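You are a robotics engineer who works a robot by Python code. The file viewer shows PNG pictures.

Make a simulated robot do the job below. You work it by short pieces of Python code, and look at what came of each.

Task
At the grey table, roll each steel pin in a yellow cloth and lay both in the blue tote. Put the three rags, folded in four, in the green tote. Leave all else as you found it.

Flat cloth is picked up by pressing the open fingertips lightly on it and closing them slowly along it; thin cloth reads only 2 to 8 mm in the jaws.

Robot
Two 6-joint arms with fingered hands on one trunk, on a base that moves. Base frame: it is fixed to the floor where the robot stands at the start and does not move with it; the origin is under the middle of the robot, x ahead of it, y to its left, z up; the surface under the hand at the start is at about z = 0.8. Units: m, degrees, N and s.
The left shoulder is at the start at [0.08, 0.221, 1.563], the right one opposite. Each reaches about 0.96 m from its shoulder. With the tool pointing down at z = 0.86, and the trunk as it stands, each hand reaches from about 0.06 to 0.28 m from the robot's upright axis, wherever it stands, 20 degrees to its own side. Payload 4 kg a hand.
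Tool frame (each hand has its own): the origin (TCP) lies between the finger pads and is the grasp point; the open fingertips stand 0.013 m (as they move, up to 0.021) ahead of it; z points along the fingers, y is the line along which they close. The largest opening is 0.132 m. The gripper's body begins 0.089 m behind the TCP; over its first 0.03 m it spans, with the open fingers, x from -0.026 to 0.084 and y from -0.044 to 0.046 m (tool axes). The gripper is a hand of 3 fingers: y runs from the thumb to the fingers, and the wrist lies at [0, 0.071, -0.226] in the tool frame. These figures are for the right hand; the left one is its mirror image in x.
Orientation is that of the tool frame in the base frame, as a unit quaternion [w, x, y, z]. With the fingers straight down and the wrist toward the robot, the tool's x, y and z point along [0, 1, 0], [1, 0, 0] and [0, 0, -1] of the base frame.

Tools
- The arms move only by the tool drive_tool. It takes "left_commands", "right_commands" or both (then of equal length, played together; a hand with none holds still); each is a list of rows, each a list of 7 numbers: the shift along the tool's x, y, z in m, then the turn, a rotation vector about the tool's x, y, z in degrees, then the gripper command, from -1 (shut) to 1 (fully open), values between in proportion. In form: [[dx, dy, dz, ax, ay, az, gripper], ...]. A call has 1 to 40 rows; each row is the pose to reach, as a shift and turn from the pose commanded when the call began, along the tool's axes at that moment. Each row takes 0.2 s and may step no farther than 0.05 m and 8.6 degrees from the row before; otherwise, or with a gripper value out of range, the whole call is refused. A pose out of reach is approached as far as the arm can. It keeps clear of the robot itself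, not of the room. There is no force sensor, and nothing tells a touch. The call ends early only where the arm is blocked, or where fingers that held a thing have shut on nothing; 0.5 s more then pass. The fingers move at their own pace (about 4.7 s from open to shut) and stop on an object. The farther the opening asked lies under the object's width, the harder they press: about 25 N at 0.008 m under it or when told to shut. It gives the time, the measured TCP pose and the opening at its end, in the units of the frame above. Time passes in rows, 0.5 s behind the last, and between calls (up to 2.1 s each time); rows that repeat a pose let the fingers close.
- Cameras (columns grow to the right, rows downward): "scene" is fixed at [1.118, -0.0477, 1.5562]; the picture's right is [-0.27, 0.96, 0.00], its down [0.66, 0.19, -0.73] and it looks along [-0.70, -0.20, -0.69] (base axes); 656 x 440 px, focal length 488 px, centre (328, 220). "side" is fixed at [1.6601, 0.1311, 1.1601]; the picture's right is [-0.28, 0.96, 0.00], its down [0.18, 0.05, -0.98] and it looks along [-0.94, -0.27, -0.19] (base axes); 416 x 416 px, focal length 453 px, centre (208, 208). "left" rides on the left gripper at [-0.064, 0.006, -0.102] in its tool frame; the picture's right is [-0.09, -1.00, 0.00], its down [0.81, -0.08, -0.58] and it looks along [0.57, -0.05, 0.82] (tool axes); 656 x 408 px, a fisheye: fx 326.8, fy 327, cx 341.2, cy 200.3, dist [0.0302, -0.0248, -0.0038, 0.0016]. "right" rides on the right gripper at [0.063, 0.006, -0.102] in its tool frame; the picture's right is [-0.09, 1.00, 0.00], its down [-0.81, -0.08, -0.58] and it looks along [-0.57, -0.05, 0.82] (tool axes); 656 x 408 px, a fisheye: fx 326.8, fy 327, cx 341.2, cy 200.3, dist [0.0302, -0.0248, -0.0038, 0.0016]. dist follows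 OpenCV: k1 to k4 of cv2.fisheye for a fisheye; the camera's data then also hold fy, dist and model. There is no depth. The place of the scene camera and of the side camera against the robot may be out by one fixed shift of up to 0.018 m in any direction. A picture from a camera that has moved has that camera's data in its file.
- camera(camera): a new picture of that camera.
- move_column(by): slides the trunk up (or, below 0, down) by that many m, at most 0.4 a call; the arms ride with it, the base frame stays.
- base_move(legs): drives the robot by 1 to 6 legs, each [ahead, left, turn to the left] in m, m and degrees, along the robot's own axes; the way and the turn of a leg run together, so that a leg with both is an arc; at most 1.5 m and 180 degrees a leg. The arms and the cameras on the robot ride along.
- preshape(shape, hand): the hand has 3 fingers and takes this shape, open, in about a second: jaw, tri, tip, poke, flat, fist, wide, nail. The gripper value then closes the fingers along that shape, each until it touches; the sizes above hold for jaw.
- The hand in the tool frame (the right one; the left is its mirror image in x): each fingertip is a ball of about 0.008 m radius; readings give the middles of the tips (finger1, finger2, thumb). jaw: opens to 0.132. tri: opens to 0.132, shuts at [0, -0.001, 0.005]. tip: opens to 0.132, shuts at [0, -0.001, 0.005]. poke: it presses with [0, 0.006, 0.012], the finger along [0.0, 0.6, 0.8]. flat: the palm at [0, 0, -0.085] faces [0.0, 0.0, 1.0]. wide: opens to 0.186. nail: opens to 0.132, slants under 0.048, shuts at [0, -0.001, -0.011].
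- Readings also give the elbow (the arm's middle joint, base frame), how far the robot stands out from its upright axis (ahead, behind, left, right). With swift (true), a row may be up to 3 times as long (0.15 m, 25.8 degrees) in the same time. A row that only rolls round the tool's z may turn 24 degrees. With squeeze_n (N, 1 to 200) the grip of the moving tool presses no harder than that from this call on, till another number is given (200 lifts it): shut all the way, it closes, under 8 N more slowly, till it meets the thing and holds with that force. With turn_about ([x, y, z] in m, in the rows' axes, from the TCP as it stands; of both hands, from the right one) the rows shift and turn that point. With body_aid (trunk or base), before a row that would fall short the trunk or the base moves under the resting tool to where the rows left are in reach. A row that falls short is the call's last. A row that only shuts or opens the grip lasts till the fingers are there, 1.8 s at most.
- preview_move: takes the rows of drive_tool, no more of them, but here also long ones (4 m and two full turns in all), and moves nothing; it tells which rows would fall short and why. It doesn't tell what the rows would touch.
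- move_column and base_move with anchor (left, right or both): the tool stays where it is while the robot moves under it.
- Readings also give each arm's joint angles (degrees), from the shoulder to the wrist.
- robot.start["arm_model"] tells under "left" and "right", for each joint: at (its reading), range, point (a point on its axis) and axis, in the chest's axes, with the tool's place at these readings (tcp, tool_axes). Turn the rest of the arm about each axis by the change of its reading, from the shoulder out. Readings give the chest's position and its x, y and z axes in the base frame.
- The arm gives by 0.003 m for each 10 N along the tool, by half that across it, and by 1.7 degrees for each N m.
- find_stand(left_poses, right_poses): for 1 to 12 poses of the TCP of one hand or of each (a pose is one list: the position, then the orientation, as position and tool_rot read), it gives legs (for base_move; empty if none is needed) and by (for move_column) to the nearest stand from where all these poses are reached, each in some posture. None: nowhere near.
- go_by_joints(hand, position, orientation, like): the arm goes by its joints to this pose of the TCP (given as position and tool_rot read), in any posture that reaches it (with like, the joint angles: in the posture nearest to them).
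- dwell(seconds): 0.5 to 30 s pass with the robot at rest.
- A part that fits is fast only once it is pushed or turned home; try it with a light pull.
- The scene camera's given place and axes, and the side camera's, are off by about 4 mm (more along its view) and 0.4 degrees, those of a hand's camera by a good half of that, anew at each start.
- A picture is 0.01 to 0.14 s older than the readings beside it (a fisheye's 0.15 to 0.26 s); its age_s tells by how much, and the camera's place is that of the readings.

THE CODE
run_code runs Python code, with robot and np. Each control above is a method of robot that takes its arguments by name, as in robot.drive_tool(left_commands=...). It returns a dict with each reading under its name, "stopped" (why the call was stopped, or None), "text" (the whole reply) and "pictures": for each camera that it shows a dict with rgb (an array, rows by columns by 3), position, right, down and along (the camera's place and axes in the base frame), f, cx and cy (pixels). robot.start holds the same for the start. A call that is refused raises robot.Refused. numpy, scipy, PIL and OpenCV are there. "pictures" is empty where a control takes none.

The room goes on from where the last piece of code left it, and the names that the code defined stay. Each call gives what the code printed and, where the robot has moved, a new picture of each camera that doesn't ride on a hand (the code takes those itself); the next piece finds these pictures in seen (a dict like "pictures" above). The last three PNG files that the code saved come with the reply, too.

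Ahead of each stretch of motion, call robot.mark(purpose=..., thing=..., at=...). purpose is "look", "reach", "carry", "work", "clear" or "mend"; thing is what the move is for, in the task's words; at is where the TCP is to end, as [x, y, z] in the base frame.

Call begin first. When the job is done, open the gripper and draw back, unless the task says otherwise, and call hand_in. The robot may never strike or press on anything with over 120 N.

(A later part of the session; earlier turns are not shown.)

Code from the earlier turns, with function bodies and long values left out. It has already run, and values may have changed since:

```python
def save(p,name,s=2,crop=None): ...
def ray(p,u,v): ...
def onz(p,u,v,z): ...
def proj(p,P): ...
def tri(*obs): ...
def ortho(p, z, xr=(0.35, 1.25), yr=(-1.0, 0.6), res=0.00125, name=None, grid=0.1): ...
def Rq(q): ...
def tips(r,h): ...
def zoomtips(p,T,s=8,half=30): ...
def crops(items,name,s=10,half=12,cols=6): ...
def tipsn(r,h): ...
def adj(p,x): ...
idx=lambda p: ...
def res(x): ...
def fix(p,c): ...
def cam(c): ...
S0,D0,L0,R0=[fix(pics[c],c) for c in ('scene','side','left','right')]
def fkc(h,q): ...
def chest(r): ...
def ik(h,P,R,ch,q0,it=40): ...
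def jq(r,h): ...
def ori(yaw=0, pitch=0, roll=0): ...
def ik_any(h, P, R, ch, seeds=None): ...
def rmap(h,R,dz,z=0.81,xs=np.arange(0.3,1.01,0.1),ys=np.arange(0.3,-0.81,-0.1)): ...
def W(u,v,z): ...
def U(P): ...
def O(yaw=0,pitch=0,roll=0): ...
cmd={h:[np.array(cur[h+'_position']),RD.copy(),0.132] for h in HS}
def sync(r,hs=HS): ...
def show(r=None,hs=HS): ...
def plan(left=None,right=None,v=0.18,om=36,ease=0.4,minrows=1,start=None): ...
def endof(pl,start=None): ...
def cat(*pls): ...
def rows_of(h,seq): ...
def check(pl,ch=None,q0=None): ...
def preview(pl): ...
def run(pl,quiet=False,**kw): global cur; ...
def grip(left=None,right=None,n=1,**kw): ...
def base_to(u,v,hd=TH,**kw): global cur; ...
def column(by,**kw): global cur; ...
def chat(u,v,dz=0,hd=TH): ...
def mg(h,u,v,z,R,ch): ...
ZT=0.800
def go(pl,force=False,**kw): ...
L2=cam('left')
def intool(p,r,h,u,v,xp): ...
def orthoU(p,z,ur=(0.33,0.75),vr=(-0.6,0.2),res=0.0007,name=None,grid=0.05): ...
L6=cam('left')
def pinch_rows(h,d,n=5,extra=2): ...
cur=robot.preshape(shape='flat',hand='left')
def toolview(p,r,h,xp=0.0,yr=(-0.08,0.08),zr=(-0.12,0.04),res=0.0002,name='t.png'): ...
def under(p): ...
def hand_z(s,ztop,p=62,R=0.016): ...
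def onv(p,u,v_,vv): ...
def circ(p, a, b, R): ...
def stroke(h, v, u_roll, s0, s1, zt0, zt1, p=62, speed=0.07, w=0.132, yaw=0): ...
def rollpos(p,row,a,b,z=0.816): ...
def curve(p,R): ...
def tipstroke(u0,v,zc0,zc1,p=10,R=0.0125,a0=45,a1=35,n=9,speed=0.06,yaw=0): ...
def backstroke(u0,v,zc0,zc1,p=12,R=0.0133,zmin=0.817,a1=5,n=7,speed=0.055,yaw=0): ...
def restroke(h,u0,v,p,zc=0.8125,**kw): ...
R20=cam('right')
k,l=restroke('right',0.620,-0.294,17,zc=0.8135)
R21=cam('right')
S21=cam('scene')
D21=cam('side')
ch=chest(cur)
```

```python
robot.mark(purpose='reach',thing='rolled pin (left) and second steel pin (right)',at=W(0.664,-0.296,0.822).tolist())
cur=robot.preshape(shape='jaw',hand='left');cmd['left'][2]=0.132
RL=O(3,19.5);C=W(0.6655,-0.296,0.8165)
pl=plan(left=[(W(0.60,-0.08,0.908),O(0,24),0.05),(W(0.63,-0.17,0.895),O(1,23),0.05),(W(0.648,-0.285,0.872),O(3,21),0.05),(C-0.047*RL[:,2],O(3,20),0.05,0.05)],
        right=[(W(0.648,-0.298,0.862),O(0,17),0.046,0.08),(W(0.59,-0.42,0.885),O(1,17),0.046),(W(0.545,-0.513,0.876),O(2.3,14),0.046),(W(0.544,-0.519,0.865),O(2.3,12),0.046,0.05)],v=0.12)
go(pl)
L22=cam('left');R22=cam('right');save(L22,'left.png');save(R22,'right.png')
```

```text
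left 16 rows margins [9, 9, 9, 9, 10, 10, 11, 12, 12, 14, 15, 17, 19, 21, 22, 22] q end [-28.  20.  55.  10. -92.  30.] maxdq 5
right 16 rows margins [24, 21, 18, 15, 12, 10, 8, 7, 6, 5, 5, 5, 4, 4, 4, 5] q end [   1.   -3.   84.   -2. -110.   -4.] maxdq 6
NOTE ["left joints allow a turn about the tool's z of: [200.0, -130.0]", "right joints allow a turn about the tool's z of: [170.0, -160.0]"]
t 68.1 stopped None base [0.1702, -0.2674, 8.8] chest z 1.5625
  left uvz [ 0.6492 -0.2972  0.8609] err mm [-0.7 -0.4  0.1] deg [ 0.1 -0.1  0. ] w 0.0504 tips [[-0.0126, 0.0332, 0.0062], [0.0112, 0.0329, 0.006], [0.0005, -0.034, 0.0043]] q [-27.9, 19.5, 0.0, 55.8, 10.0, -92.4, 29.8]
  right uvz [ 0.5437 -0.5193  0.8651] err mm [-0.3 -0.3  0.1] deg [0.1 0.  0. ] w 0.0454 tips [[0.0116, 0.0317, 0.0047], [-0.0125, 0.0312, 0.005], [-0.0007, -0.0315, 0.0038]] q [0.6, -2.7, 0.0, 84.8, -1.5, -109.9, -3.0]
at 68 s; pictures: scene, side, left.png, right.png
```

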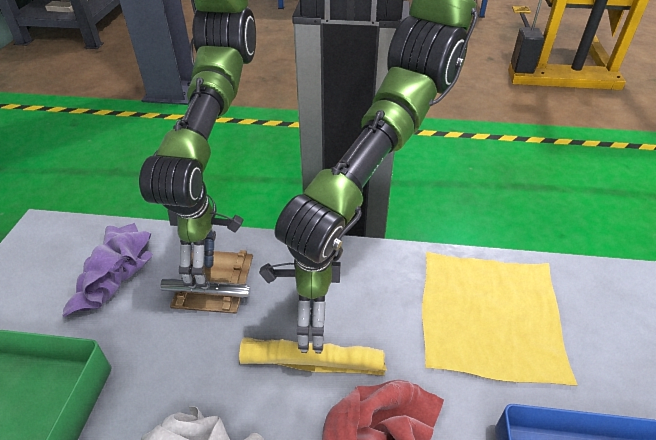

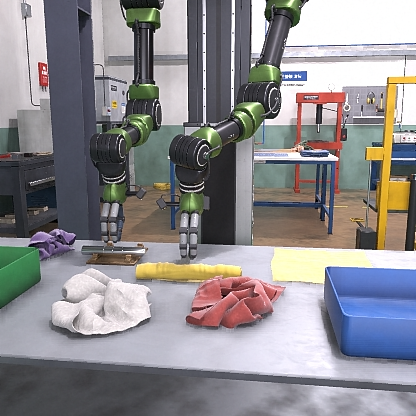

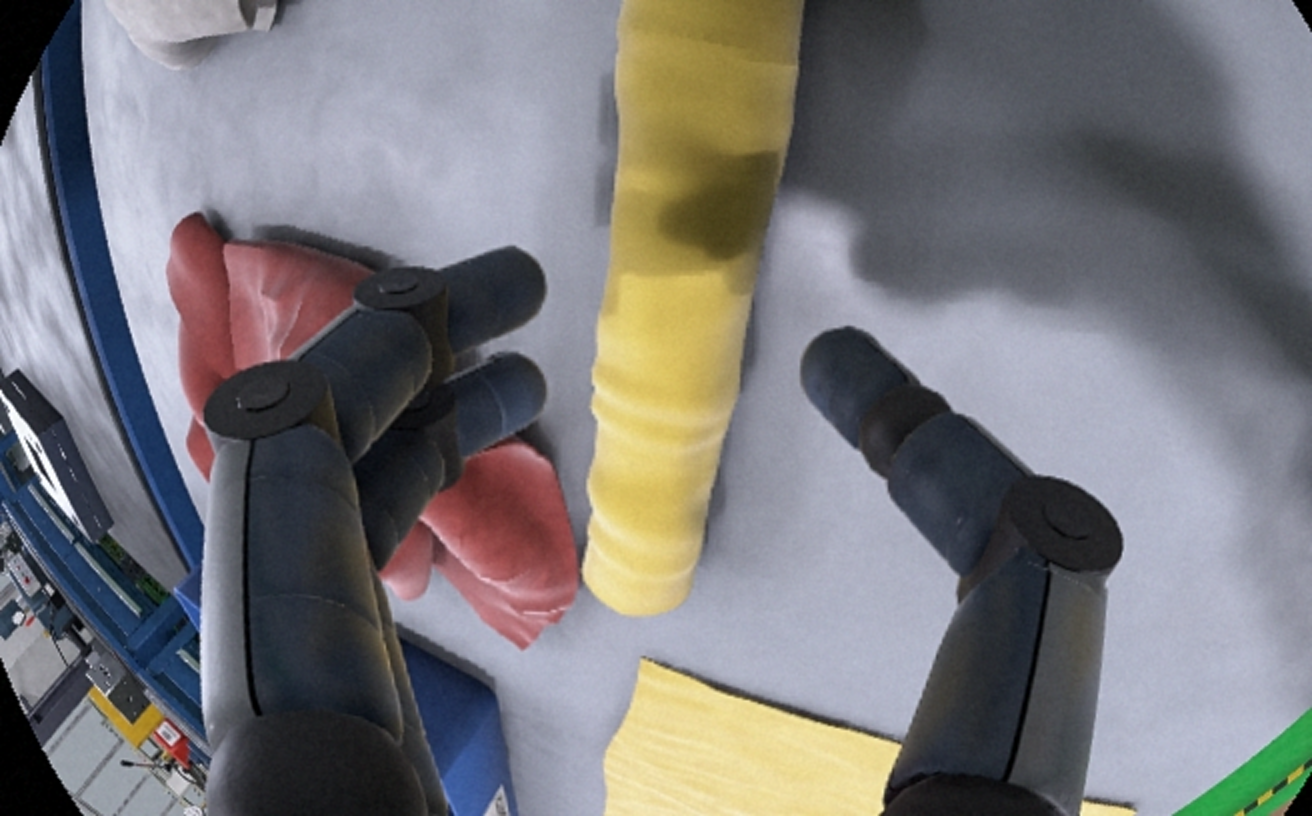

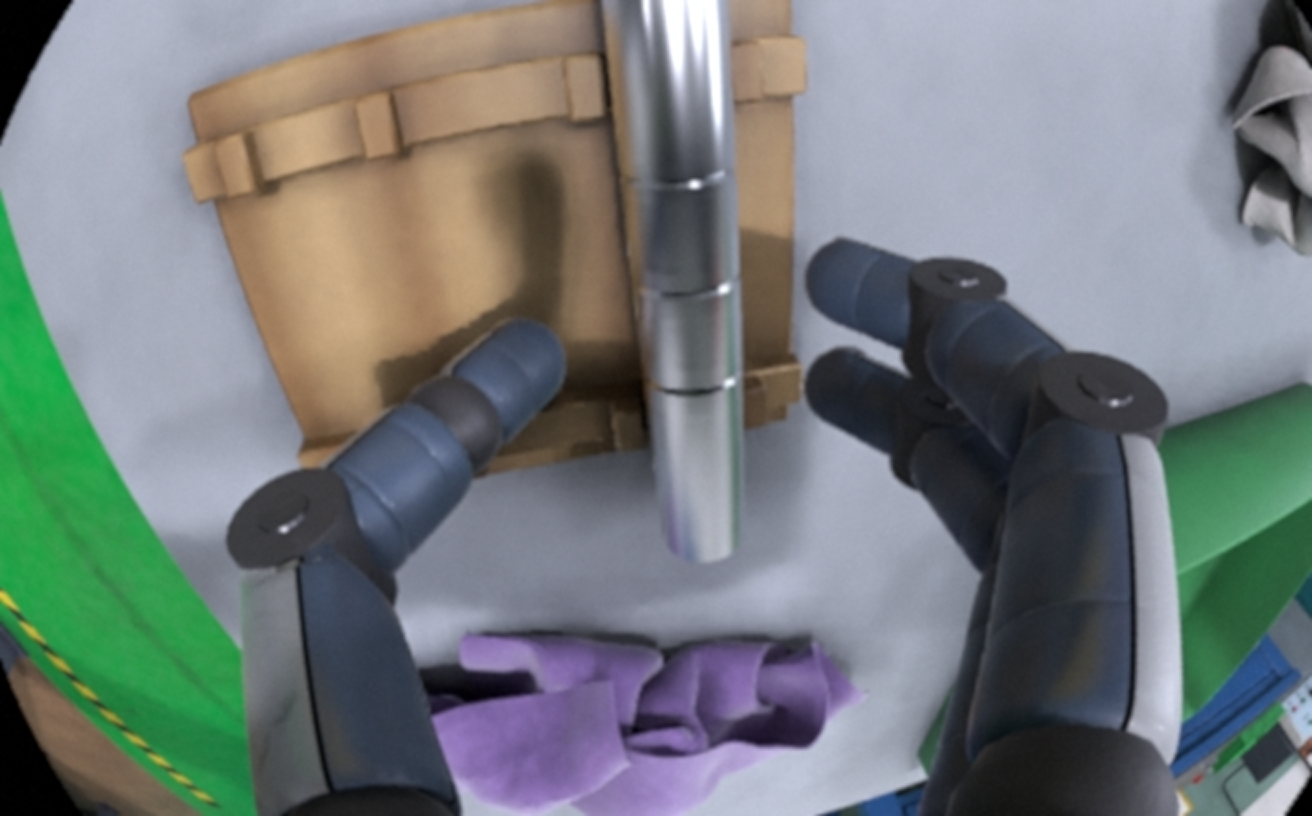

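```python
rollpos(L22,30,620,802,0.818);rollpos(L22,280,607,757,0.818);rollpos(L22,550,587,702,0.818)
print('pin2 groove',U(onz(R22,346,147,0.8395)))
PIN2=W(0.5535,-0.5188,0.828);Rp=O(2.3,8);G=PIN2-0.0025*Rp[:,2]
RL=O(3,19)
pl=plan(left=[(W(0.659,-0.2965,0.84),O(3,19.5),0.05),(W(0.664,-0.296,0.8238),RL,0.05,0.05)],right=[(G-0.017*Rp[:,2],O(2.3,9),0.044),(G,Rp,0.044,0.05)],v=0.08)
pl['left']+=[(W(0.664,-0.296,0.8238-0.001*i),RL,0.0) for i in (1,2,3,3,3)]
pl['right']+=[(G,Rp,0.0)]*5
go(pl,squeeze_n=25)
L23=cam('left');R23=cam('right');save(L23,'left.png');save(R23,'right.png')
```

```text
[ 0.6858 -0.3514  0.818 ] [ 0.6458 -0.3584  0.818 ] centre [ 0.6658 -0.3549  0.818 ] width -0.0401
[ 0.6821 -0.2886  0.818 ] [ 0.644  -0.3002  0.818 ] centre [ 0.6631 -0.2944  0.818 ] width -0.0381
[ 0.6814 -0.1834  0.818 ] [ 0.6414 -0.2056  0.818 ] centre [ 0.6614 -0.1945  0.818 ] width -0.0399
pin2 groove [ 0.55242762 -0.51723005  0.8395    ]
left 11 rows margins [23, 25, 28, 31, 33, 32, 31, 31, 30, 30, 30] q end [-27.  29.  32.  10. -80.  26.] maxdq 6
right 11 rows margins [5, 5, 5, 7, 7, 8, 8, 8, 8, 8, 8] q end [   1.    3.   72.   -2. -107.   -3.] maxdq 4
NOTE ["left joints allow a turn about the tool's z of: [50.0, -120.0]", "right joints allow a turn about the tool's z of: [170.0, -160.0]"]
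t 71.6 stopped None base [0.1702, -0.2674, 8.8] chest z 1.5625
  left uvz [ 0.6651 -0.2967  0.822 ] err mm [ 1.1 -0.7  1.2] deg [0.2 0.  0.1] w 0.0256 tips [[-0.0117, 0.0184, 0.0054], [0.0127, 0.0188, 0.0049], [-0.0001, -0.0241, 0.0034]] q [-26.7, 29.0, 0.0, 33.2, 10.3, -80.7, 26.4]
  right uvz [ 0.5532 -0.5188  0.8293] err mm [ 0.1 -0.  -1.2] deg [ 0.3 -0.3 -0. ] w 0.0205 tips [[0.0116, 0.0185, 0.005], [-0.0127, 0.0176, 0.0054], [-0.0001, -0.0179, 0.0031]] q [0.6, 3.0, 0.0, 71.8, -1.3, -106.4, -2.9]
at 72 s; pictures: scene, side, left.png, right.png
```

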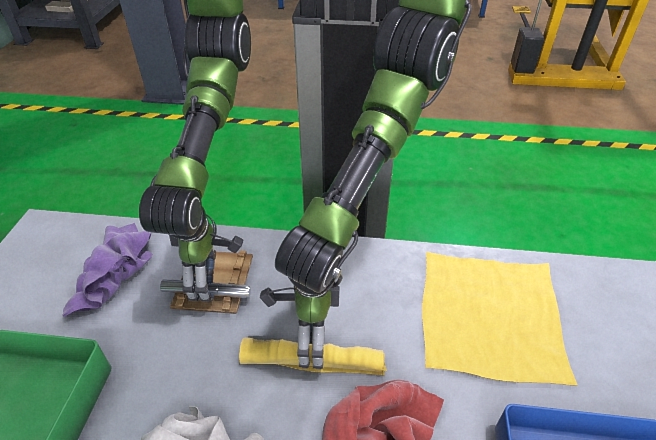

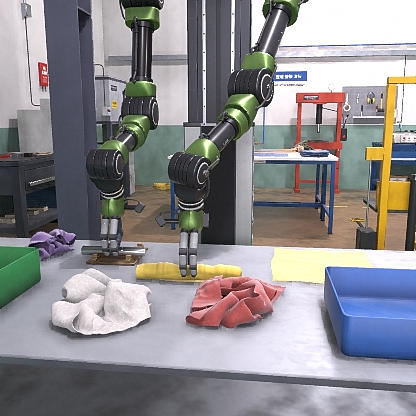

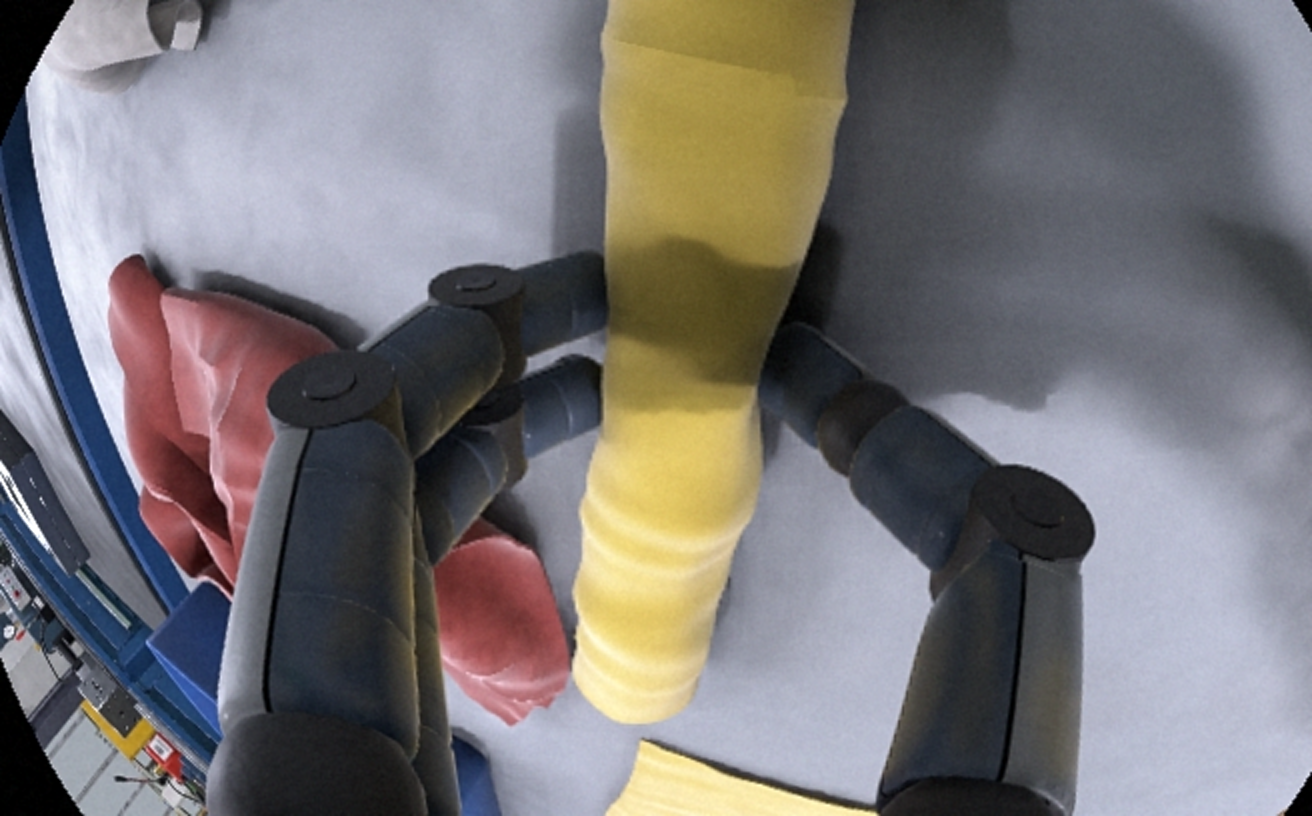

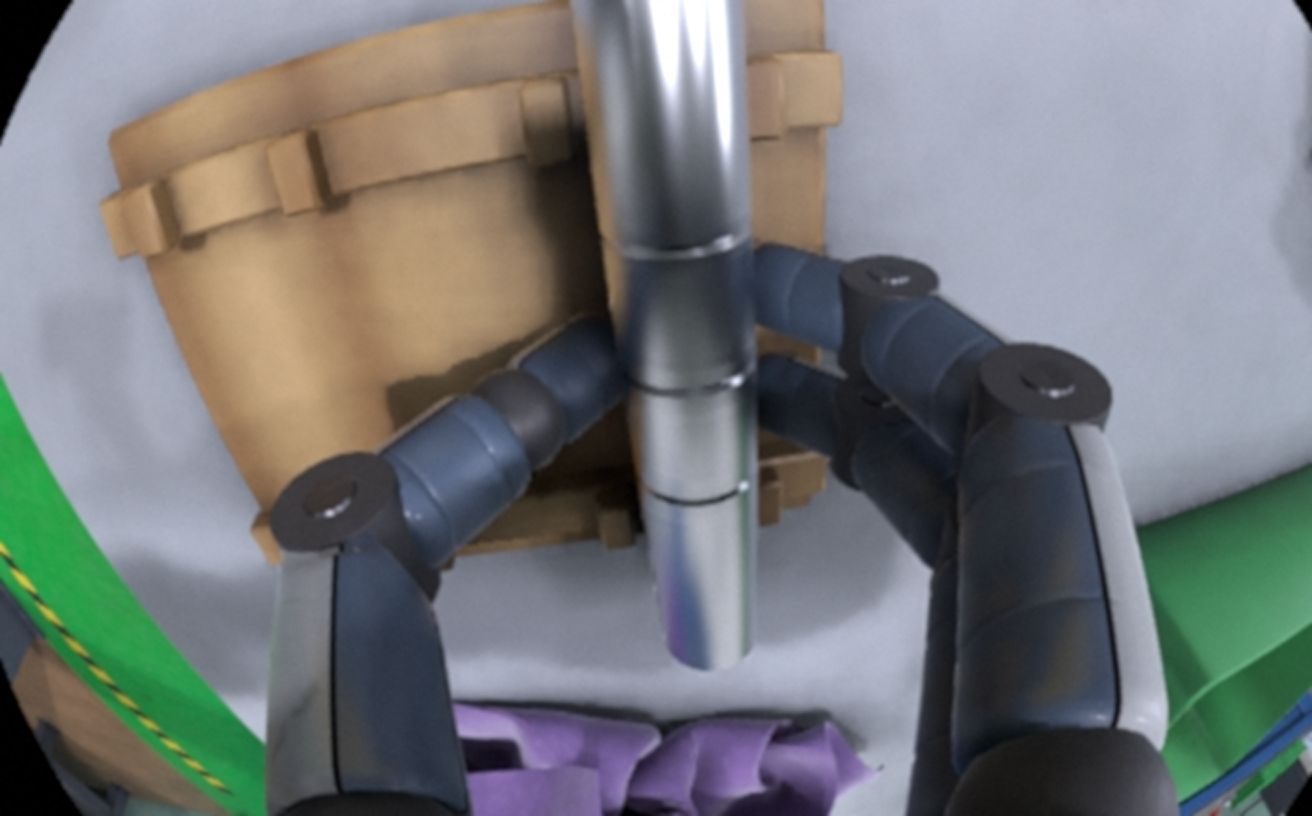

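```python
robot.mark(purpose='carry',thing='rolled pin to the blue tote, second pin to the yellow cloth',at=W(0.89,0.19,0.822).tolist())
pl=plan(left=[(W(0.663,-0.296,0.845),O(3,19),0.0,0.04),(W(0.64,-0.285,0.878),O(2,20),0.0,0.08)],right=[(W(0.553,-0.5188,0.853),O(2.3,9),0.0),(W(0.535,-0.518,0.872),O(2,13),0.0)],v=0.08)
go(pl)
L24=cam('left');save(L24,'left.png');save(cam('side'),'side.png',7,(70,195,260,300))
```

```text
left 8 rows margins [31, 32, 29, 27, 24, 20, 18, 17] q end [-27.  16.  64.  10. -98.  29.] maxdq 7
right 8 rows margins [7, 6, 5, 4, 4, 4, 4, 4] q end [   1.   -5.   88.   -1. -110.   -3.] maxdq 4
NOTE ["left joints allow a turn about the tool's z of: [200.0, -130.0]", "right joints allow a turn about the tool's z of: [170.0, -160.0]", 'stopped in row 7 (left hand): the held thing left the tool; the commanded pose is now the measured one']
STOPPED stopped in row 7 (left hand): the held thing left the tool; the commanded pose is now the measured one
t 73.4 stopped stopped in row 7 (left hand): the held thing left the tool; the commanded pose is now the measured one base [0.1702, -0.2674, 8.8] chest z 1.5625
  left uvz [ 0.6481 -0.2895  0.8685] err mm [ 8.1 -4.5 -9.5] deg [0.1 0.2 0.2] w 0.0 tips [[-0.0121, 0.005, 0.0051], [0.0128, 0.0051, 0.0049], [0.0003, -0.0117, 0.0035]] q [-27.1, 18.3, 0.0, 58.9, 9.6, -94.9, 28.5]
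  right uvz [ 0.5409 -0.5182  0.8684] err mm [ 5.9 -0.2 -3.6] deg [0.2 1.3 0.2] w 0.0205 tips [[0.0116, 0.0185, 0.005], [-0.0127, 0.0176, 0.0054], [-0.0001, -0.0179, 0.0031]] q [0.7, -3.0, 0.0, 85.6, -1.3, -110.8, -3.1]
Traceback (most recent call last):
  File "code46", line 4, in <module>
    go(pl)
    ~~^^^^
  File "code13", line 7, in go
    return run(pl,**kw)
  File "code8", line 73, in run
    if r['stopped']: print('STOPPED',r['stopped']);show(r);sync(r,tuple(pl));raise RuntimeError('stopped')
                                                                             ^^^^^^^^^^^^^^^^^^^^^^^^^^^^^
RuntimeError: stopped
at 73 s; pictures: scene, side
```

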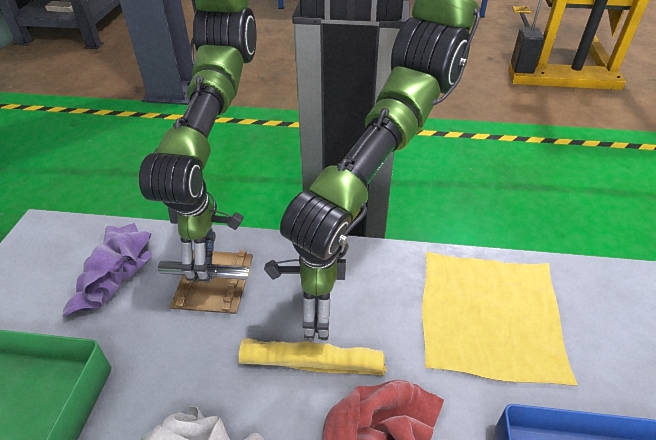

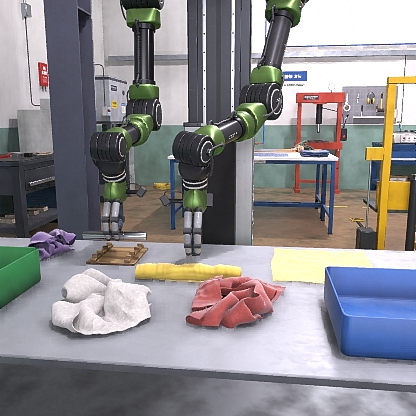

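```python
robot.mark(purpose='mend',thing='rolled pin',at=W(0.665,-0.296,0.814).tolist())
base_to(0.25,-0.29,hd=cur['robot x, y, heading'][2],anchor='both')
L24=cam('left');save(L24,'left.png');save(cam('scene'),'sc.png',6,(235,285,415,395))
```

```text
[ 0.2569 -0.2975  0.    ]
t 76.8 stopped None base [0.2994, -0.2547, 9.1] chest z 1.5625
  left uvz [ 0.6528 -0.289   0.8691] err mm [0. 0. 0.] deg [0. 0. 0.] w 0.0 tips [[-0.0119, 0.0032, 0.0039], [0.0117, 0.0028, 0.0047], [0.0, -0.0061, 0.0026]] q [-35.6, 0.4, 0.0, 82.2, 12.2, -98.6, 37.9]
  right uvz [ 0.5458 -0.5182  0.8685] err mm [0. 0. 0.] deg [0. 0. 0.] w 0.0205 tips [[0.0123, 0.0172, 0.0051], [-0.0127, 0.0176, 0.0054], [-0.0001, -0.0179, 0.0031]] q [1.1, -21.2, 0.0, 101.5, -1.5, -108.5, -3.5]
at 77 s; pictures: scene, side, left.png, sc.png
```

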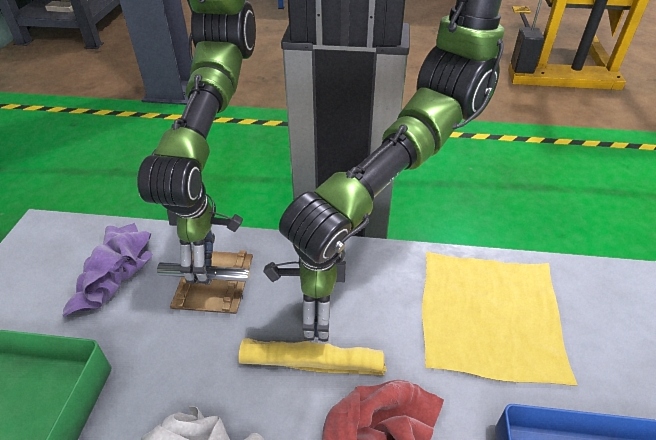

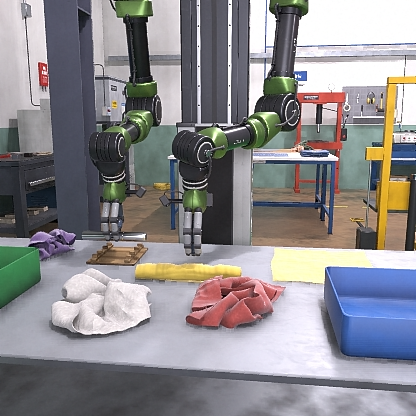

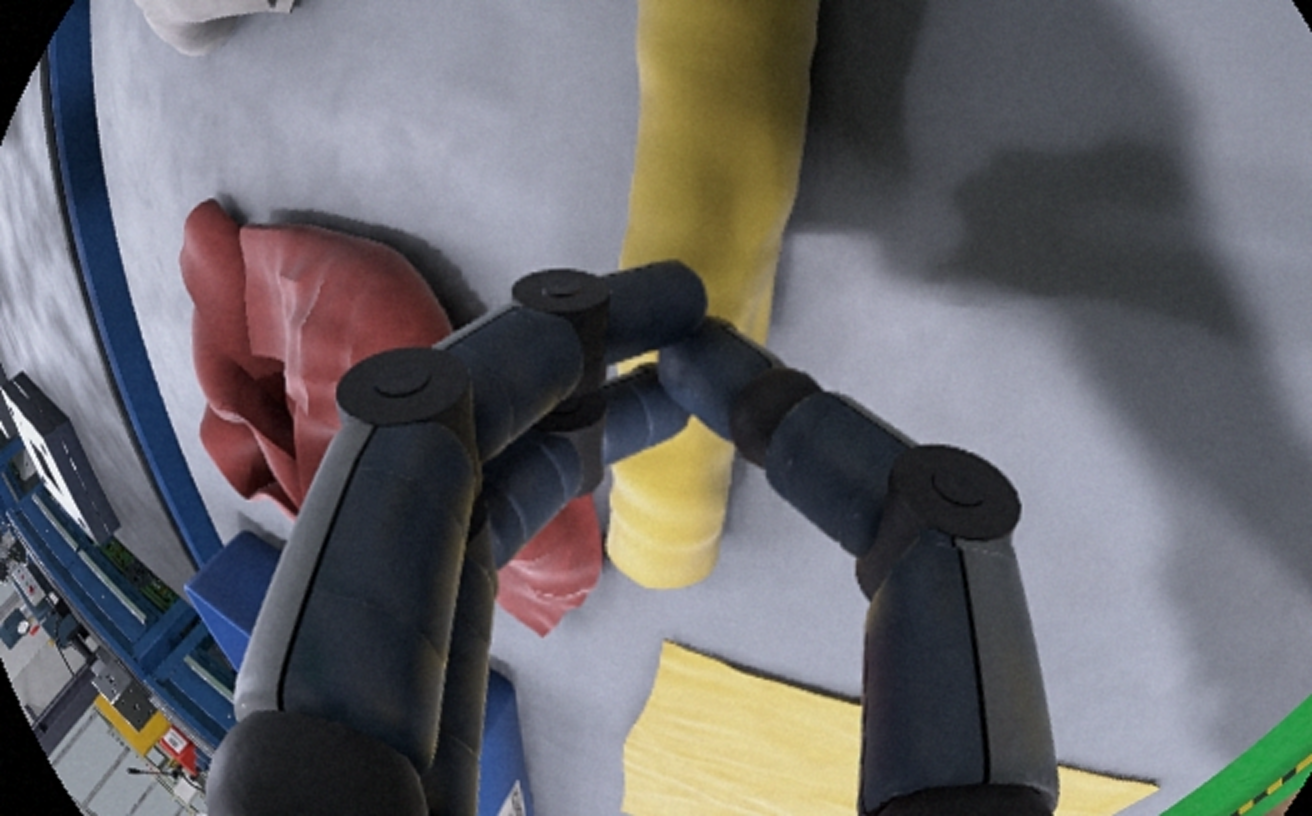

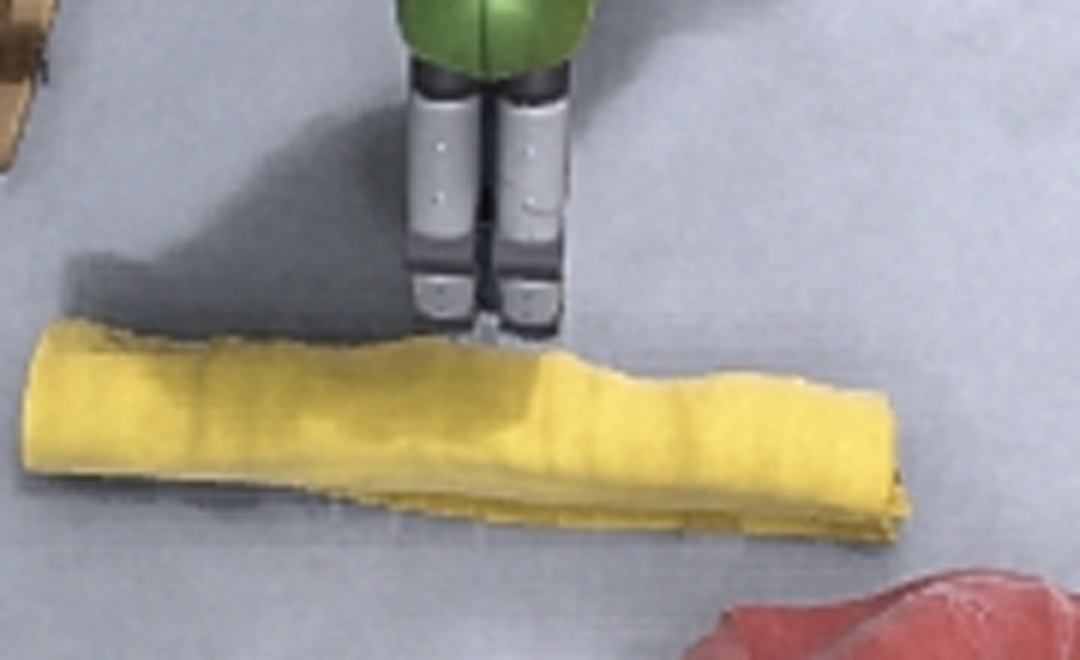

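```python
rollpos(L24,30,638,817,0.818);rollpos(L24,220,627,792,0.818);rollpos(L24,520,610,724,0.818)
RL=O(2,1)
pl=plan(left=[(W(0.662,-0.296,0.856),O(2,8),0.054,0.02),(W(0.6645,-0.296,0.842),O(2,3),0.054,0.025),(W(0.665,-0.296,0.8142),RL,0.054,0.05)],ease=0.3)
pl['left']+=[(W(0.665,-0.296,0.8142),RL,0.0)]
go(pl,squeeze_n=25)
L25=cam('left');save(L25,'left.png')
```

```text
[ 0.6875 -0.3434  0.818 ] [ 0.6465 -0.3504  0.818 ] centre [ 0.667  -0.3469  0.818 ] width -0.041
[ 0.685 -0.295  0.818] [ 0.6434 -0.3057  0.818 ] centre [ 0.6642 -0.3003  0.818 ] width -0.0415
[ 0.6817 -0.1858  0.818 ] [ 0.6426 -0.2049  0.818 ] centre [ 0.6621 -0.1953  0.818 ] width -0.039
left 13 rows margins [15, 14, 12, 11, 10, 10, 9, 10, 11, 12, 14, 15, 15] q end [-30.  19.  46.  19. -99.  29.] maxdq 5
NOTE ["left joints allow a turn about the tool's z of: [210.0, -140.0]"]
t 82.1 stopped None base [0.2994, -0.2548, 9.1] chest z 1.5625
  left uvz [ 0.6663 -0.2965  0.8152] err mm [ 1.3 -0.5  1. ] deg [-0.1 -0.1 -0. ] w 0.0223 tips [[-0.0115, 0.0152, 0.0047], [0.0122, 0.0154, 0.0064], [-0.0003, -0.0248, 0.0023]] q [-29.4, 18.7, 0.0, 46.8, 19.3, -99.4, 28.5]
at 82 s; pictures: scene, side, left.png
```

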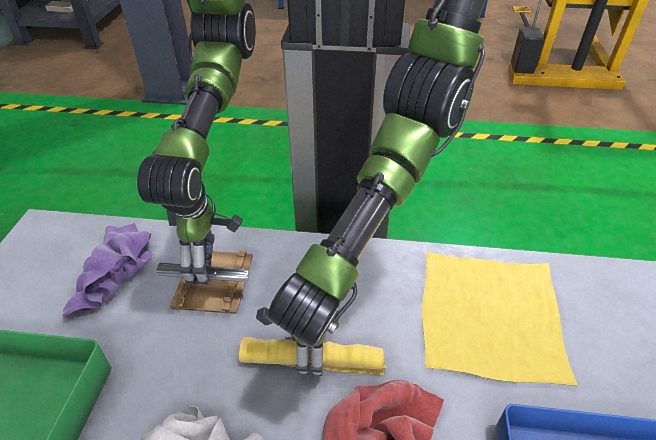

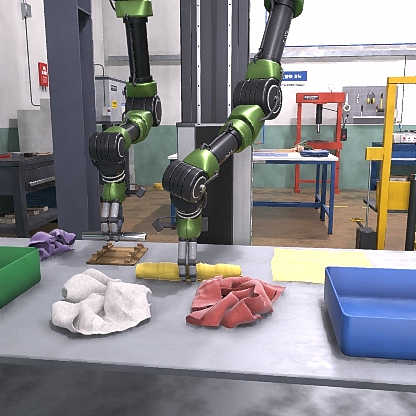

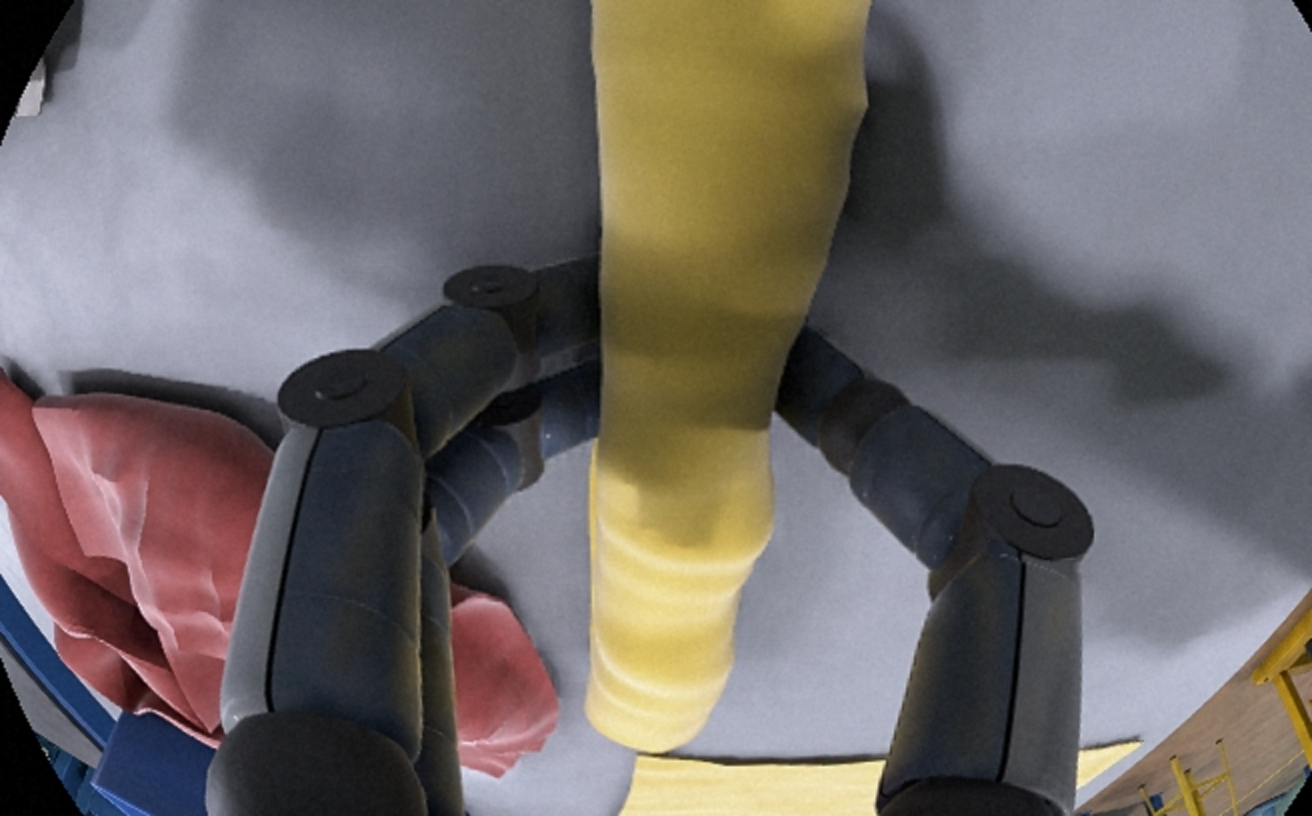

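```python
robot.mark(purpose='carry',thing='rolled pin to the blue tote',at=W(0.89,0.19,0.822).tolist())
go(plan(left=[(W(0.665,-0.296,0.835),O(2,2),0.0,0.03),(W(0.655,-0.292,0.862),O(1,8),0.0,0.06)]))
L26=cam('left');save(L26,'left.png');save(cam('side'),'side.png',7,(70,195,260,300))
```

```text
left 8 rows margins [15, 14, 13, 11, 10, 9, 8, 8] q end [ -32.    8.   72.   17. -107.   34.] maxdq 7
NOTE ["left joints allow a turn about the tool's z of: [210.0, -130.0]"]
t 84.8 stopped None base [0.2994, -0.2548, 9.1] chest z 1.5625
  left uvz [ 0.6557 -0.2919  0.8621] err mm [0.7 0.1 0.1] deg [0.  0.1 0.1] w 0.0223 tips [[-0.0115, 0.0152, 0.0047], [0.0122, 0.0154, 0.0064], [-0.0003, -0.0248, 0.0023]] q [-31.7, 7.7, 0.0, 71.8, 17.3, -106.5, 33.6]
at 85 s; pictures: scene, side, left.png, side.png
```

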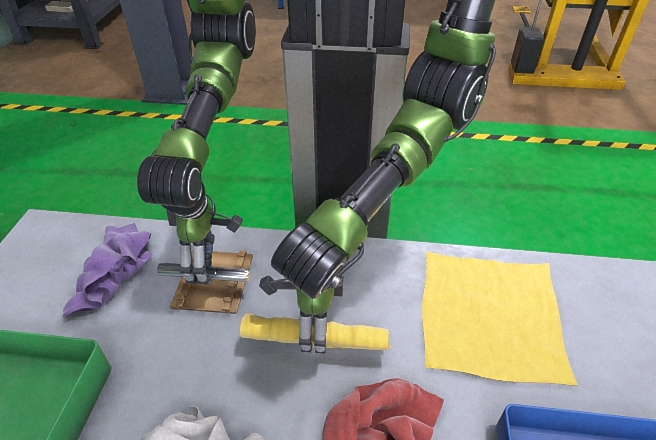

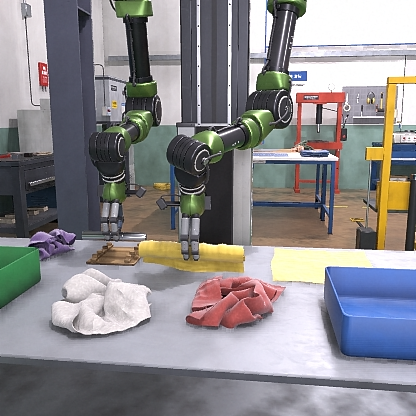

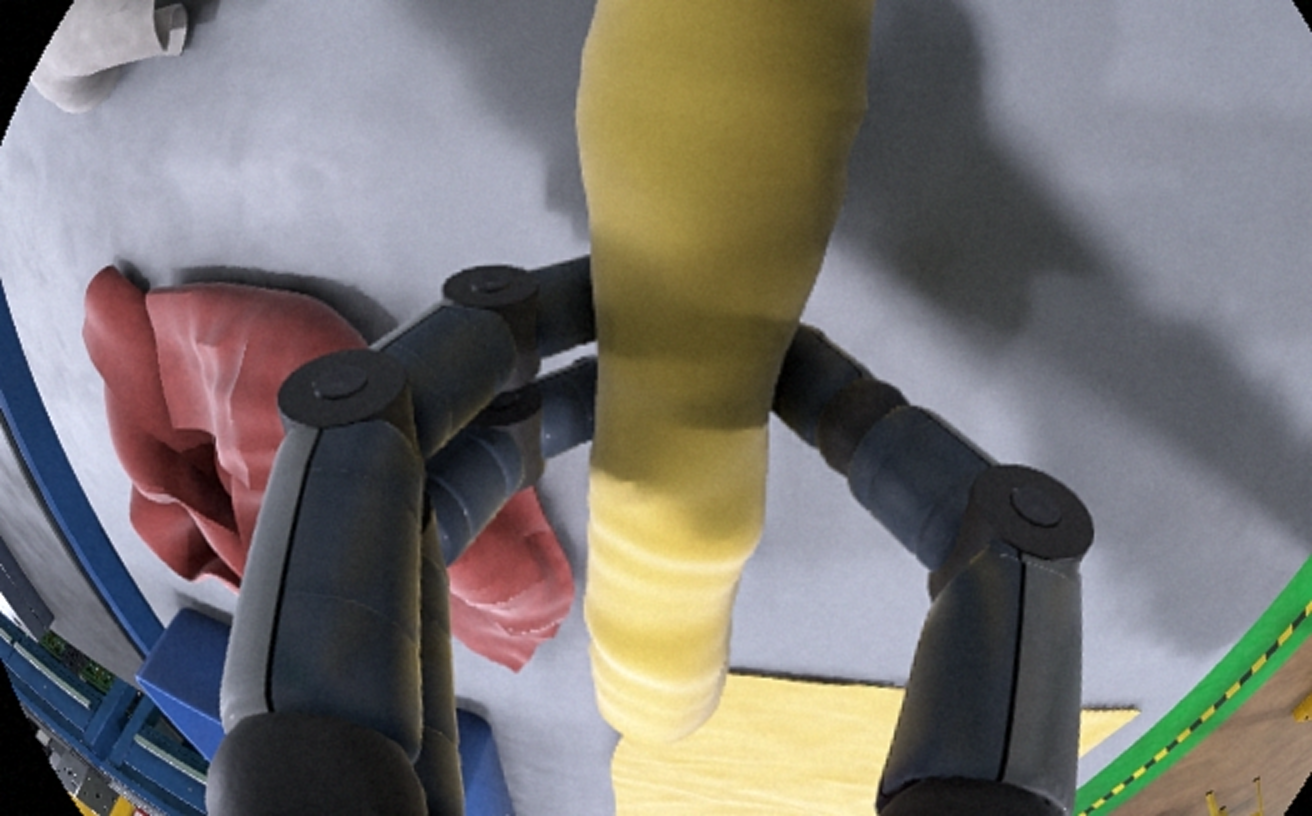

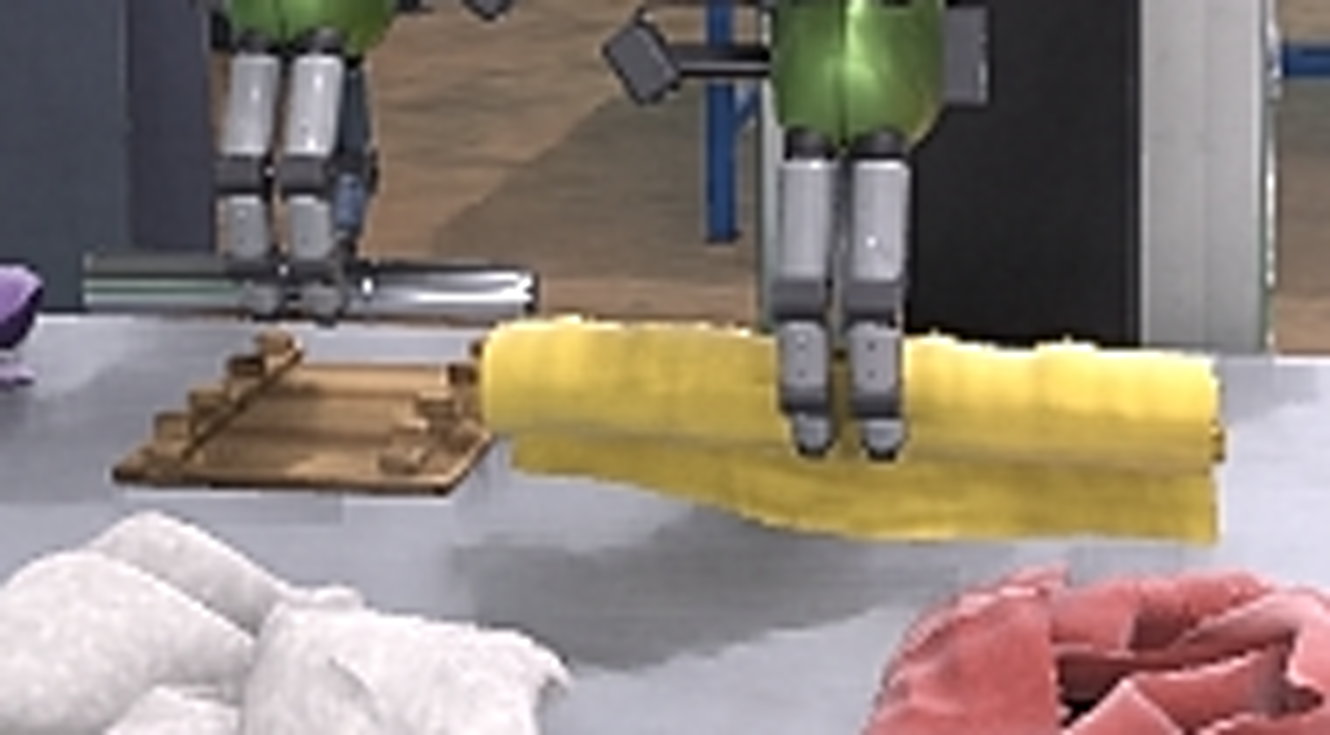

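```python
base_to(0.255,0.03,hd=8.8)
L27=cam('left');R27=cam('right');save(L27,'left.png');save(R27,'right.png')
```

```text
[0.2596 0.0318 0.    ]
t 96.2 stopped None base [0.2517, 0.0711, 8.4] chest z 1.5625
  left uvz [0.6552 0.0261 0.8615] err mm [0. 0. 0.] deg [0. 0. 0.] w 0.0223 tips [[-0.0115, 0.0152, 0.0047], [0.0122, 0.0154, 0.0064], [-0.0003, -0.0248, 0.0023]] q [-31.7, 7.6, 0.0, 71.8, 17.3, -106.4, 33.5]
  right uvz [ 0.5447 -0.1998  0.8687] err mm [0. 0. 0.] deg [0. 0. 0.] w 0.0202 tips [[0.0118, 0.0175, 0.0049], [-0.0115, 0.0165, 0.0042], [-0.0002, -0.0195, 0.0044]] q [1.0, -21.3, 0.0, 101.6, -1.4, -108.5, -3.4]
at 96 s; pictures: scene, side, left.png, right.png
```

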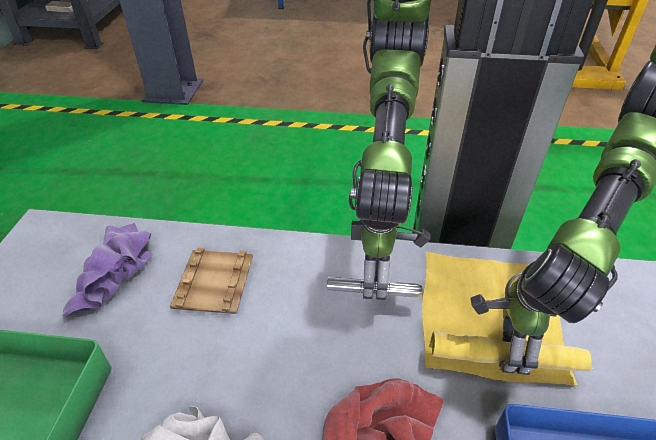

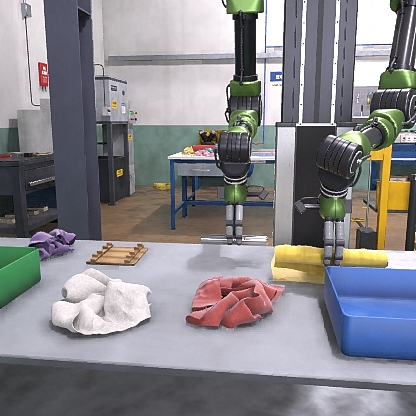

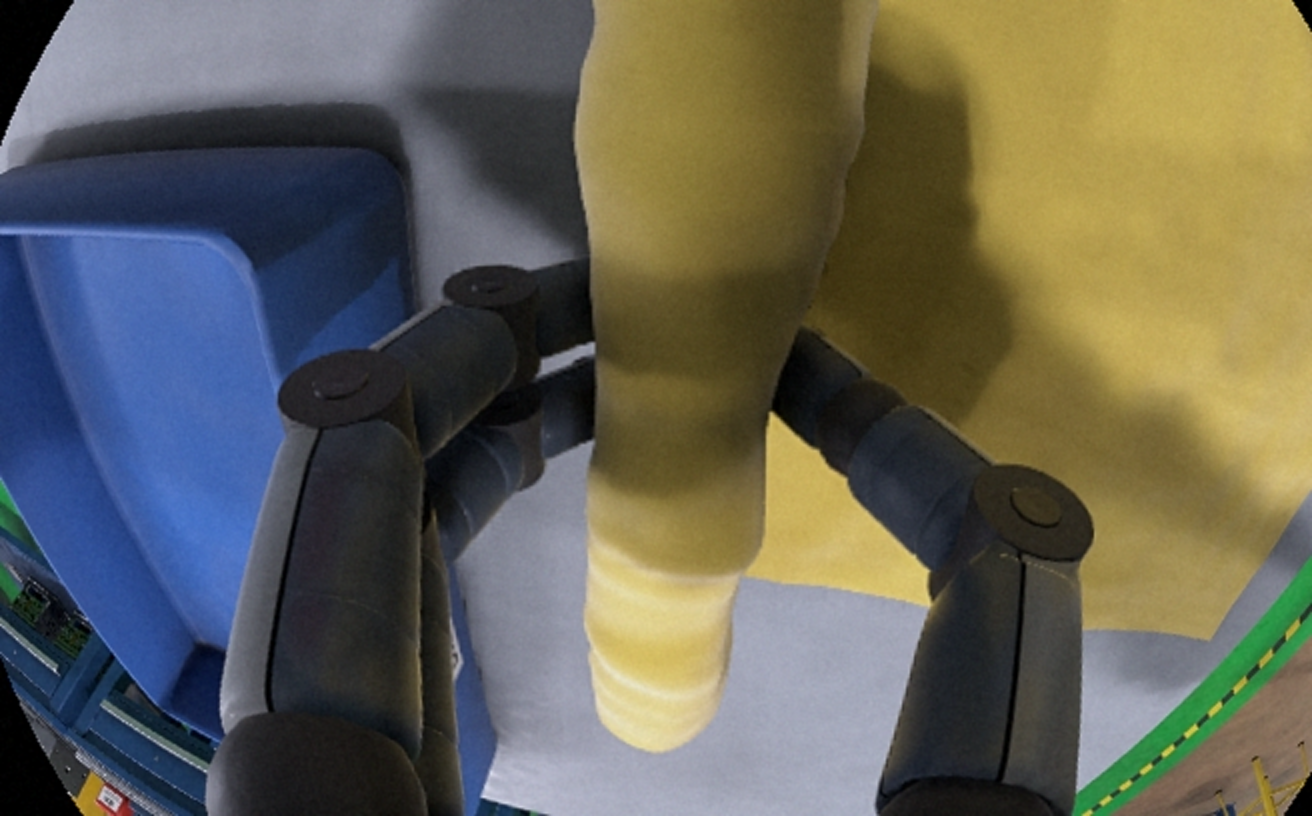

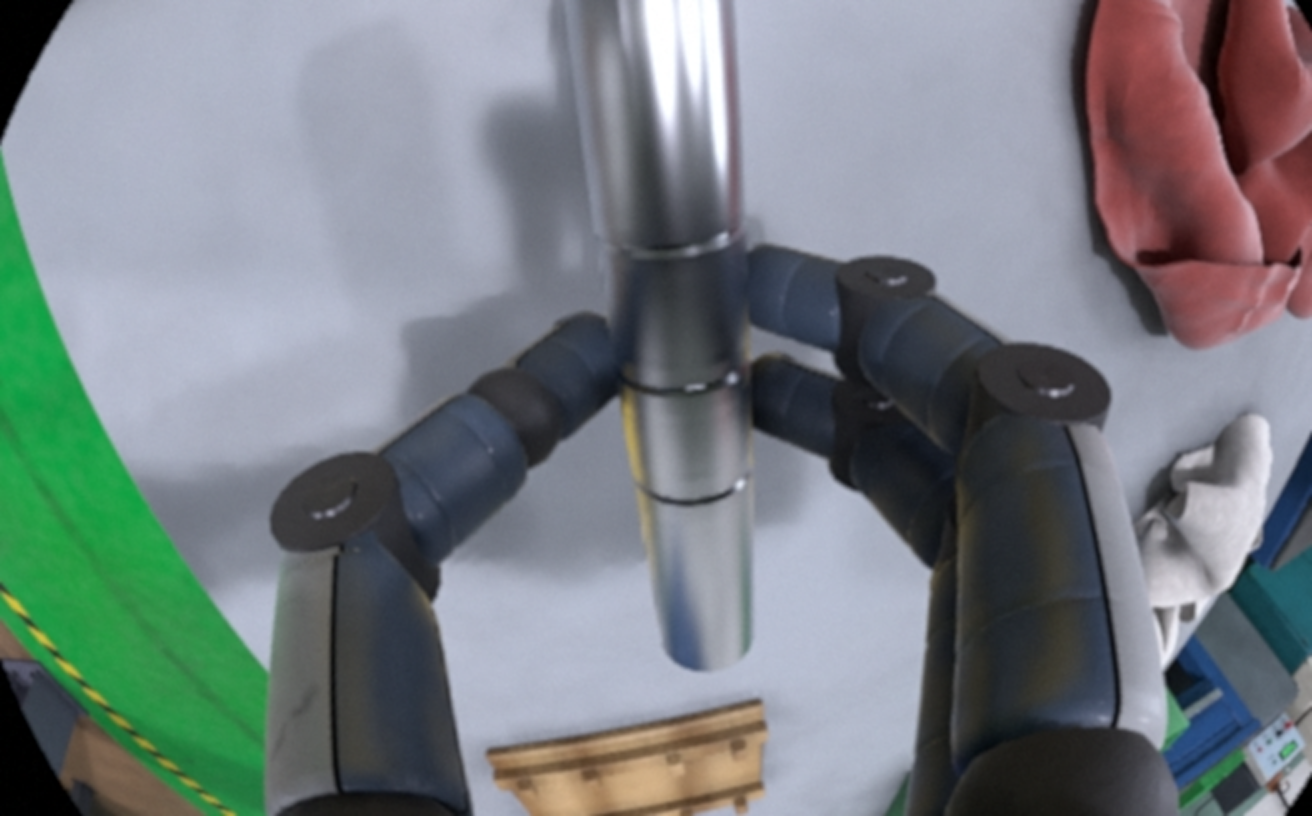

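```python
for n,q in dict(nr=(120,120),r1=(10,113),n1=(139,190),fl=(82,352),f1=(20,282)).items(): print(n,U(onz(L27,*q,0.869)).round(3))
print('floor corner',U(onz(L27,100,325,0.803)).round(3),'outer nl',U(onz(L27,247,374,0.80)).round(3), 'outer nr',U(onz(L27,203,85,0.80)).round(3))
print('L0',[U(onz(L0,*q,0.869)).round(3).tolist() for q in ((42,247),(249,385),(175,280))])
for p in (10,14,18,22,26):
    P=W(0.885,0.19,0.822);pv=robot.preview_move(left_commands=rows_of('left',[(W(0.72,0.15,0.92),O(0,25),0),(P,O(0,p),0)]))['text'];print(p,pv[:260])
for dz in (-0.04,-0.06,-0.08):
    ch=chest(cur);ch=(ch[0]+[0.003,0,dz],ch[1])
    print(dz,[mg('left',0.885,0.19,0.82,O(0,p),ch) for p in (6,10,14,18)],[mg('left',u,0.17,z,O(0,p),ch) for u,z,p in ((0.70,0.92,28),(0.78,0.92,28),(0.88,0.89,20))],[mg('right',0.47,0.026,z,O(0,p),ch) for z,p in((0.816,1),(0.85,6))])
```

```text
nr [0.743 0.006 0.869]
r1 [0.845 0.005 0.869]
n1 [0.741 0.039 0.869]
fl [0.972 0.342 0.869]
f1 [1.012 0.217 0.869]
floor corner [1.003 0.38  0.803] outer nl [0.748 0.368 0.8  ] outer nr [0.742 0.012 0.8  ]
L0 [[0.978, 0.004, 0.869], [0.743, 0.347, 0.869], [0.753, 0.051, 0.869]]
10 left hand would fall short: row 2 (row 2: the arm is stretched; short by 0.039 m and 3.0 degrees; the last pose is in reach with the trunk moved by -0.1 m; with body_aid the robot looks for a place from which the rows are in reach)
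left fingertips at the last 
14 left hand would fall short: row 2 (row 2: the arm is stretched; short by 0.03 m and 2.0 degrees; the last pose is in reach with the trunk moved by -0.15 m; with body_aid the robot looks for a place from which the rows are in reach)
left fingertips at the last 
18 left hand would fall short: row 2 (row 2: the arm is stretched; short by 0.02 m and 1.0 degrees; the last pose is in reach with the trunk moved by -0.15 m; with body_aid the robot looks for a place from which the rows are in reach)
left fingertips at the last 
22 left hand would fall short: row 2 (row 2: the arm is stretched; short by 0.01 m and 0.0 degrees; the last pose is in reach with the trunk moved by -0.1 m; with body_aid the robot looks for a place from which the rows are in reach)
left fingertips at the last p
26 every row is in reach
left fingertips at the last pose, as now bent (base frame): [[0.863, 0.313, 0.825], [0.86, 0.336, 0.824], [0.826, 0.319, 0.81]]
-0.04 [None, None, None, 21] [5, 6, 11] [9, 8]
-0.06 [None, None, 21, 23] [2, 3, 7] [6, 5]
-0.08 [None, 18, 17, 17] [0, 0, 4] [4, 3]
at 96 s; pictures: scene, side
```

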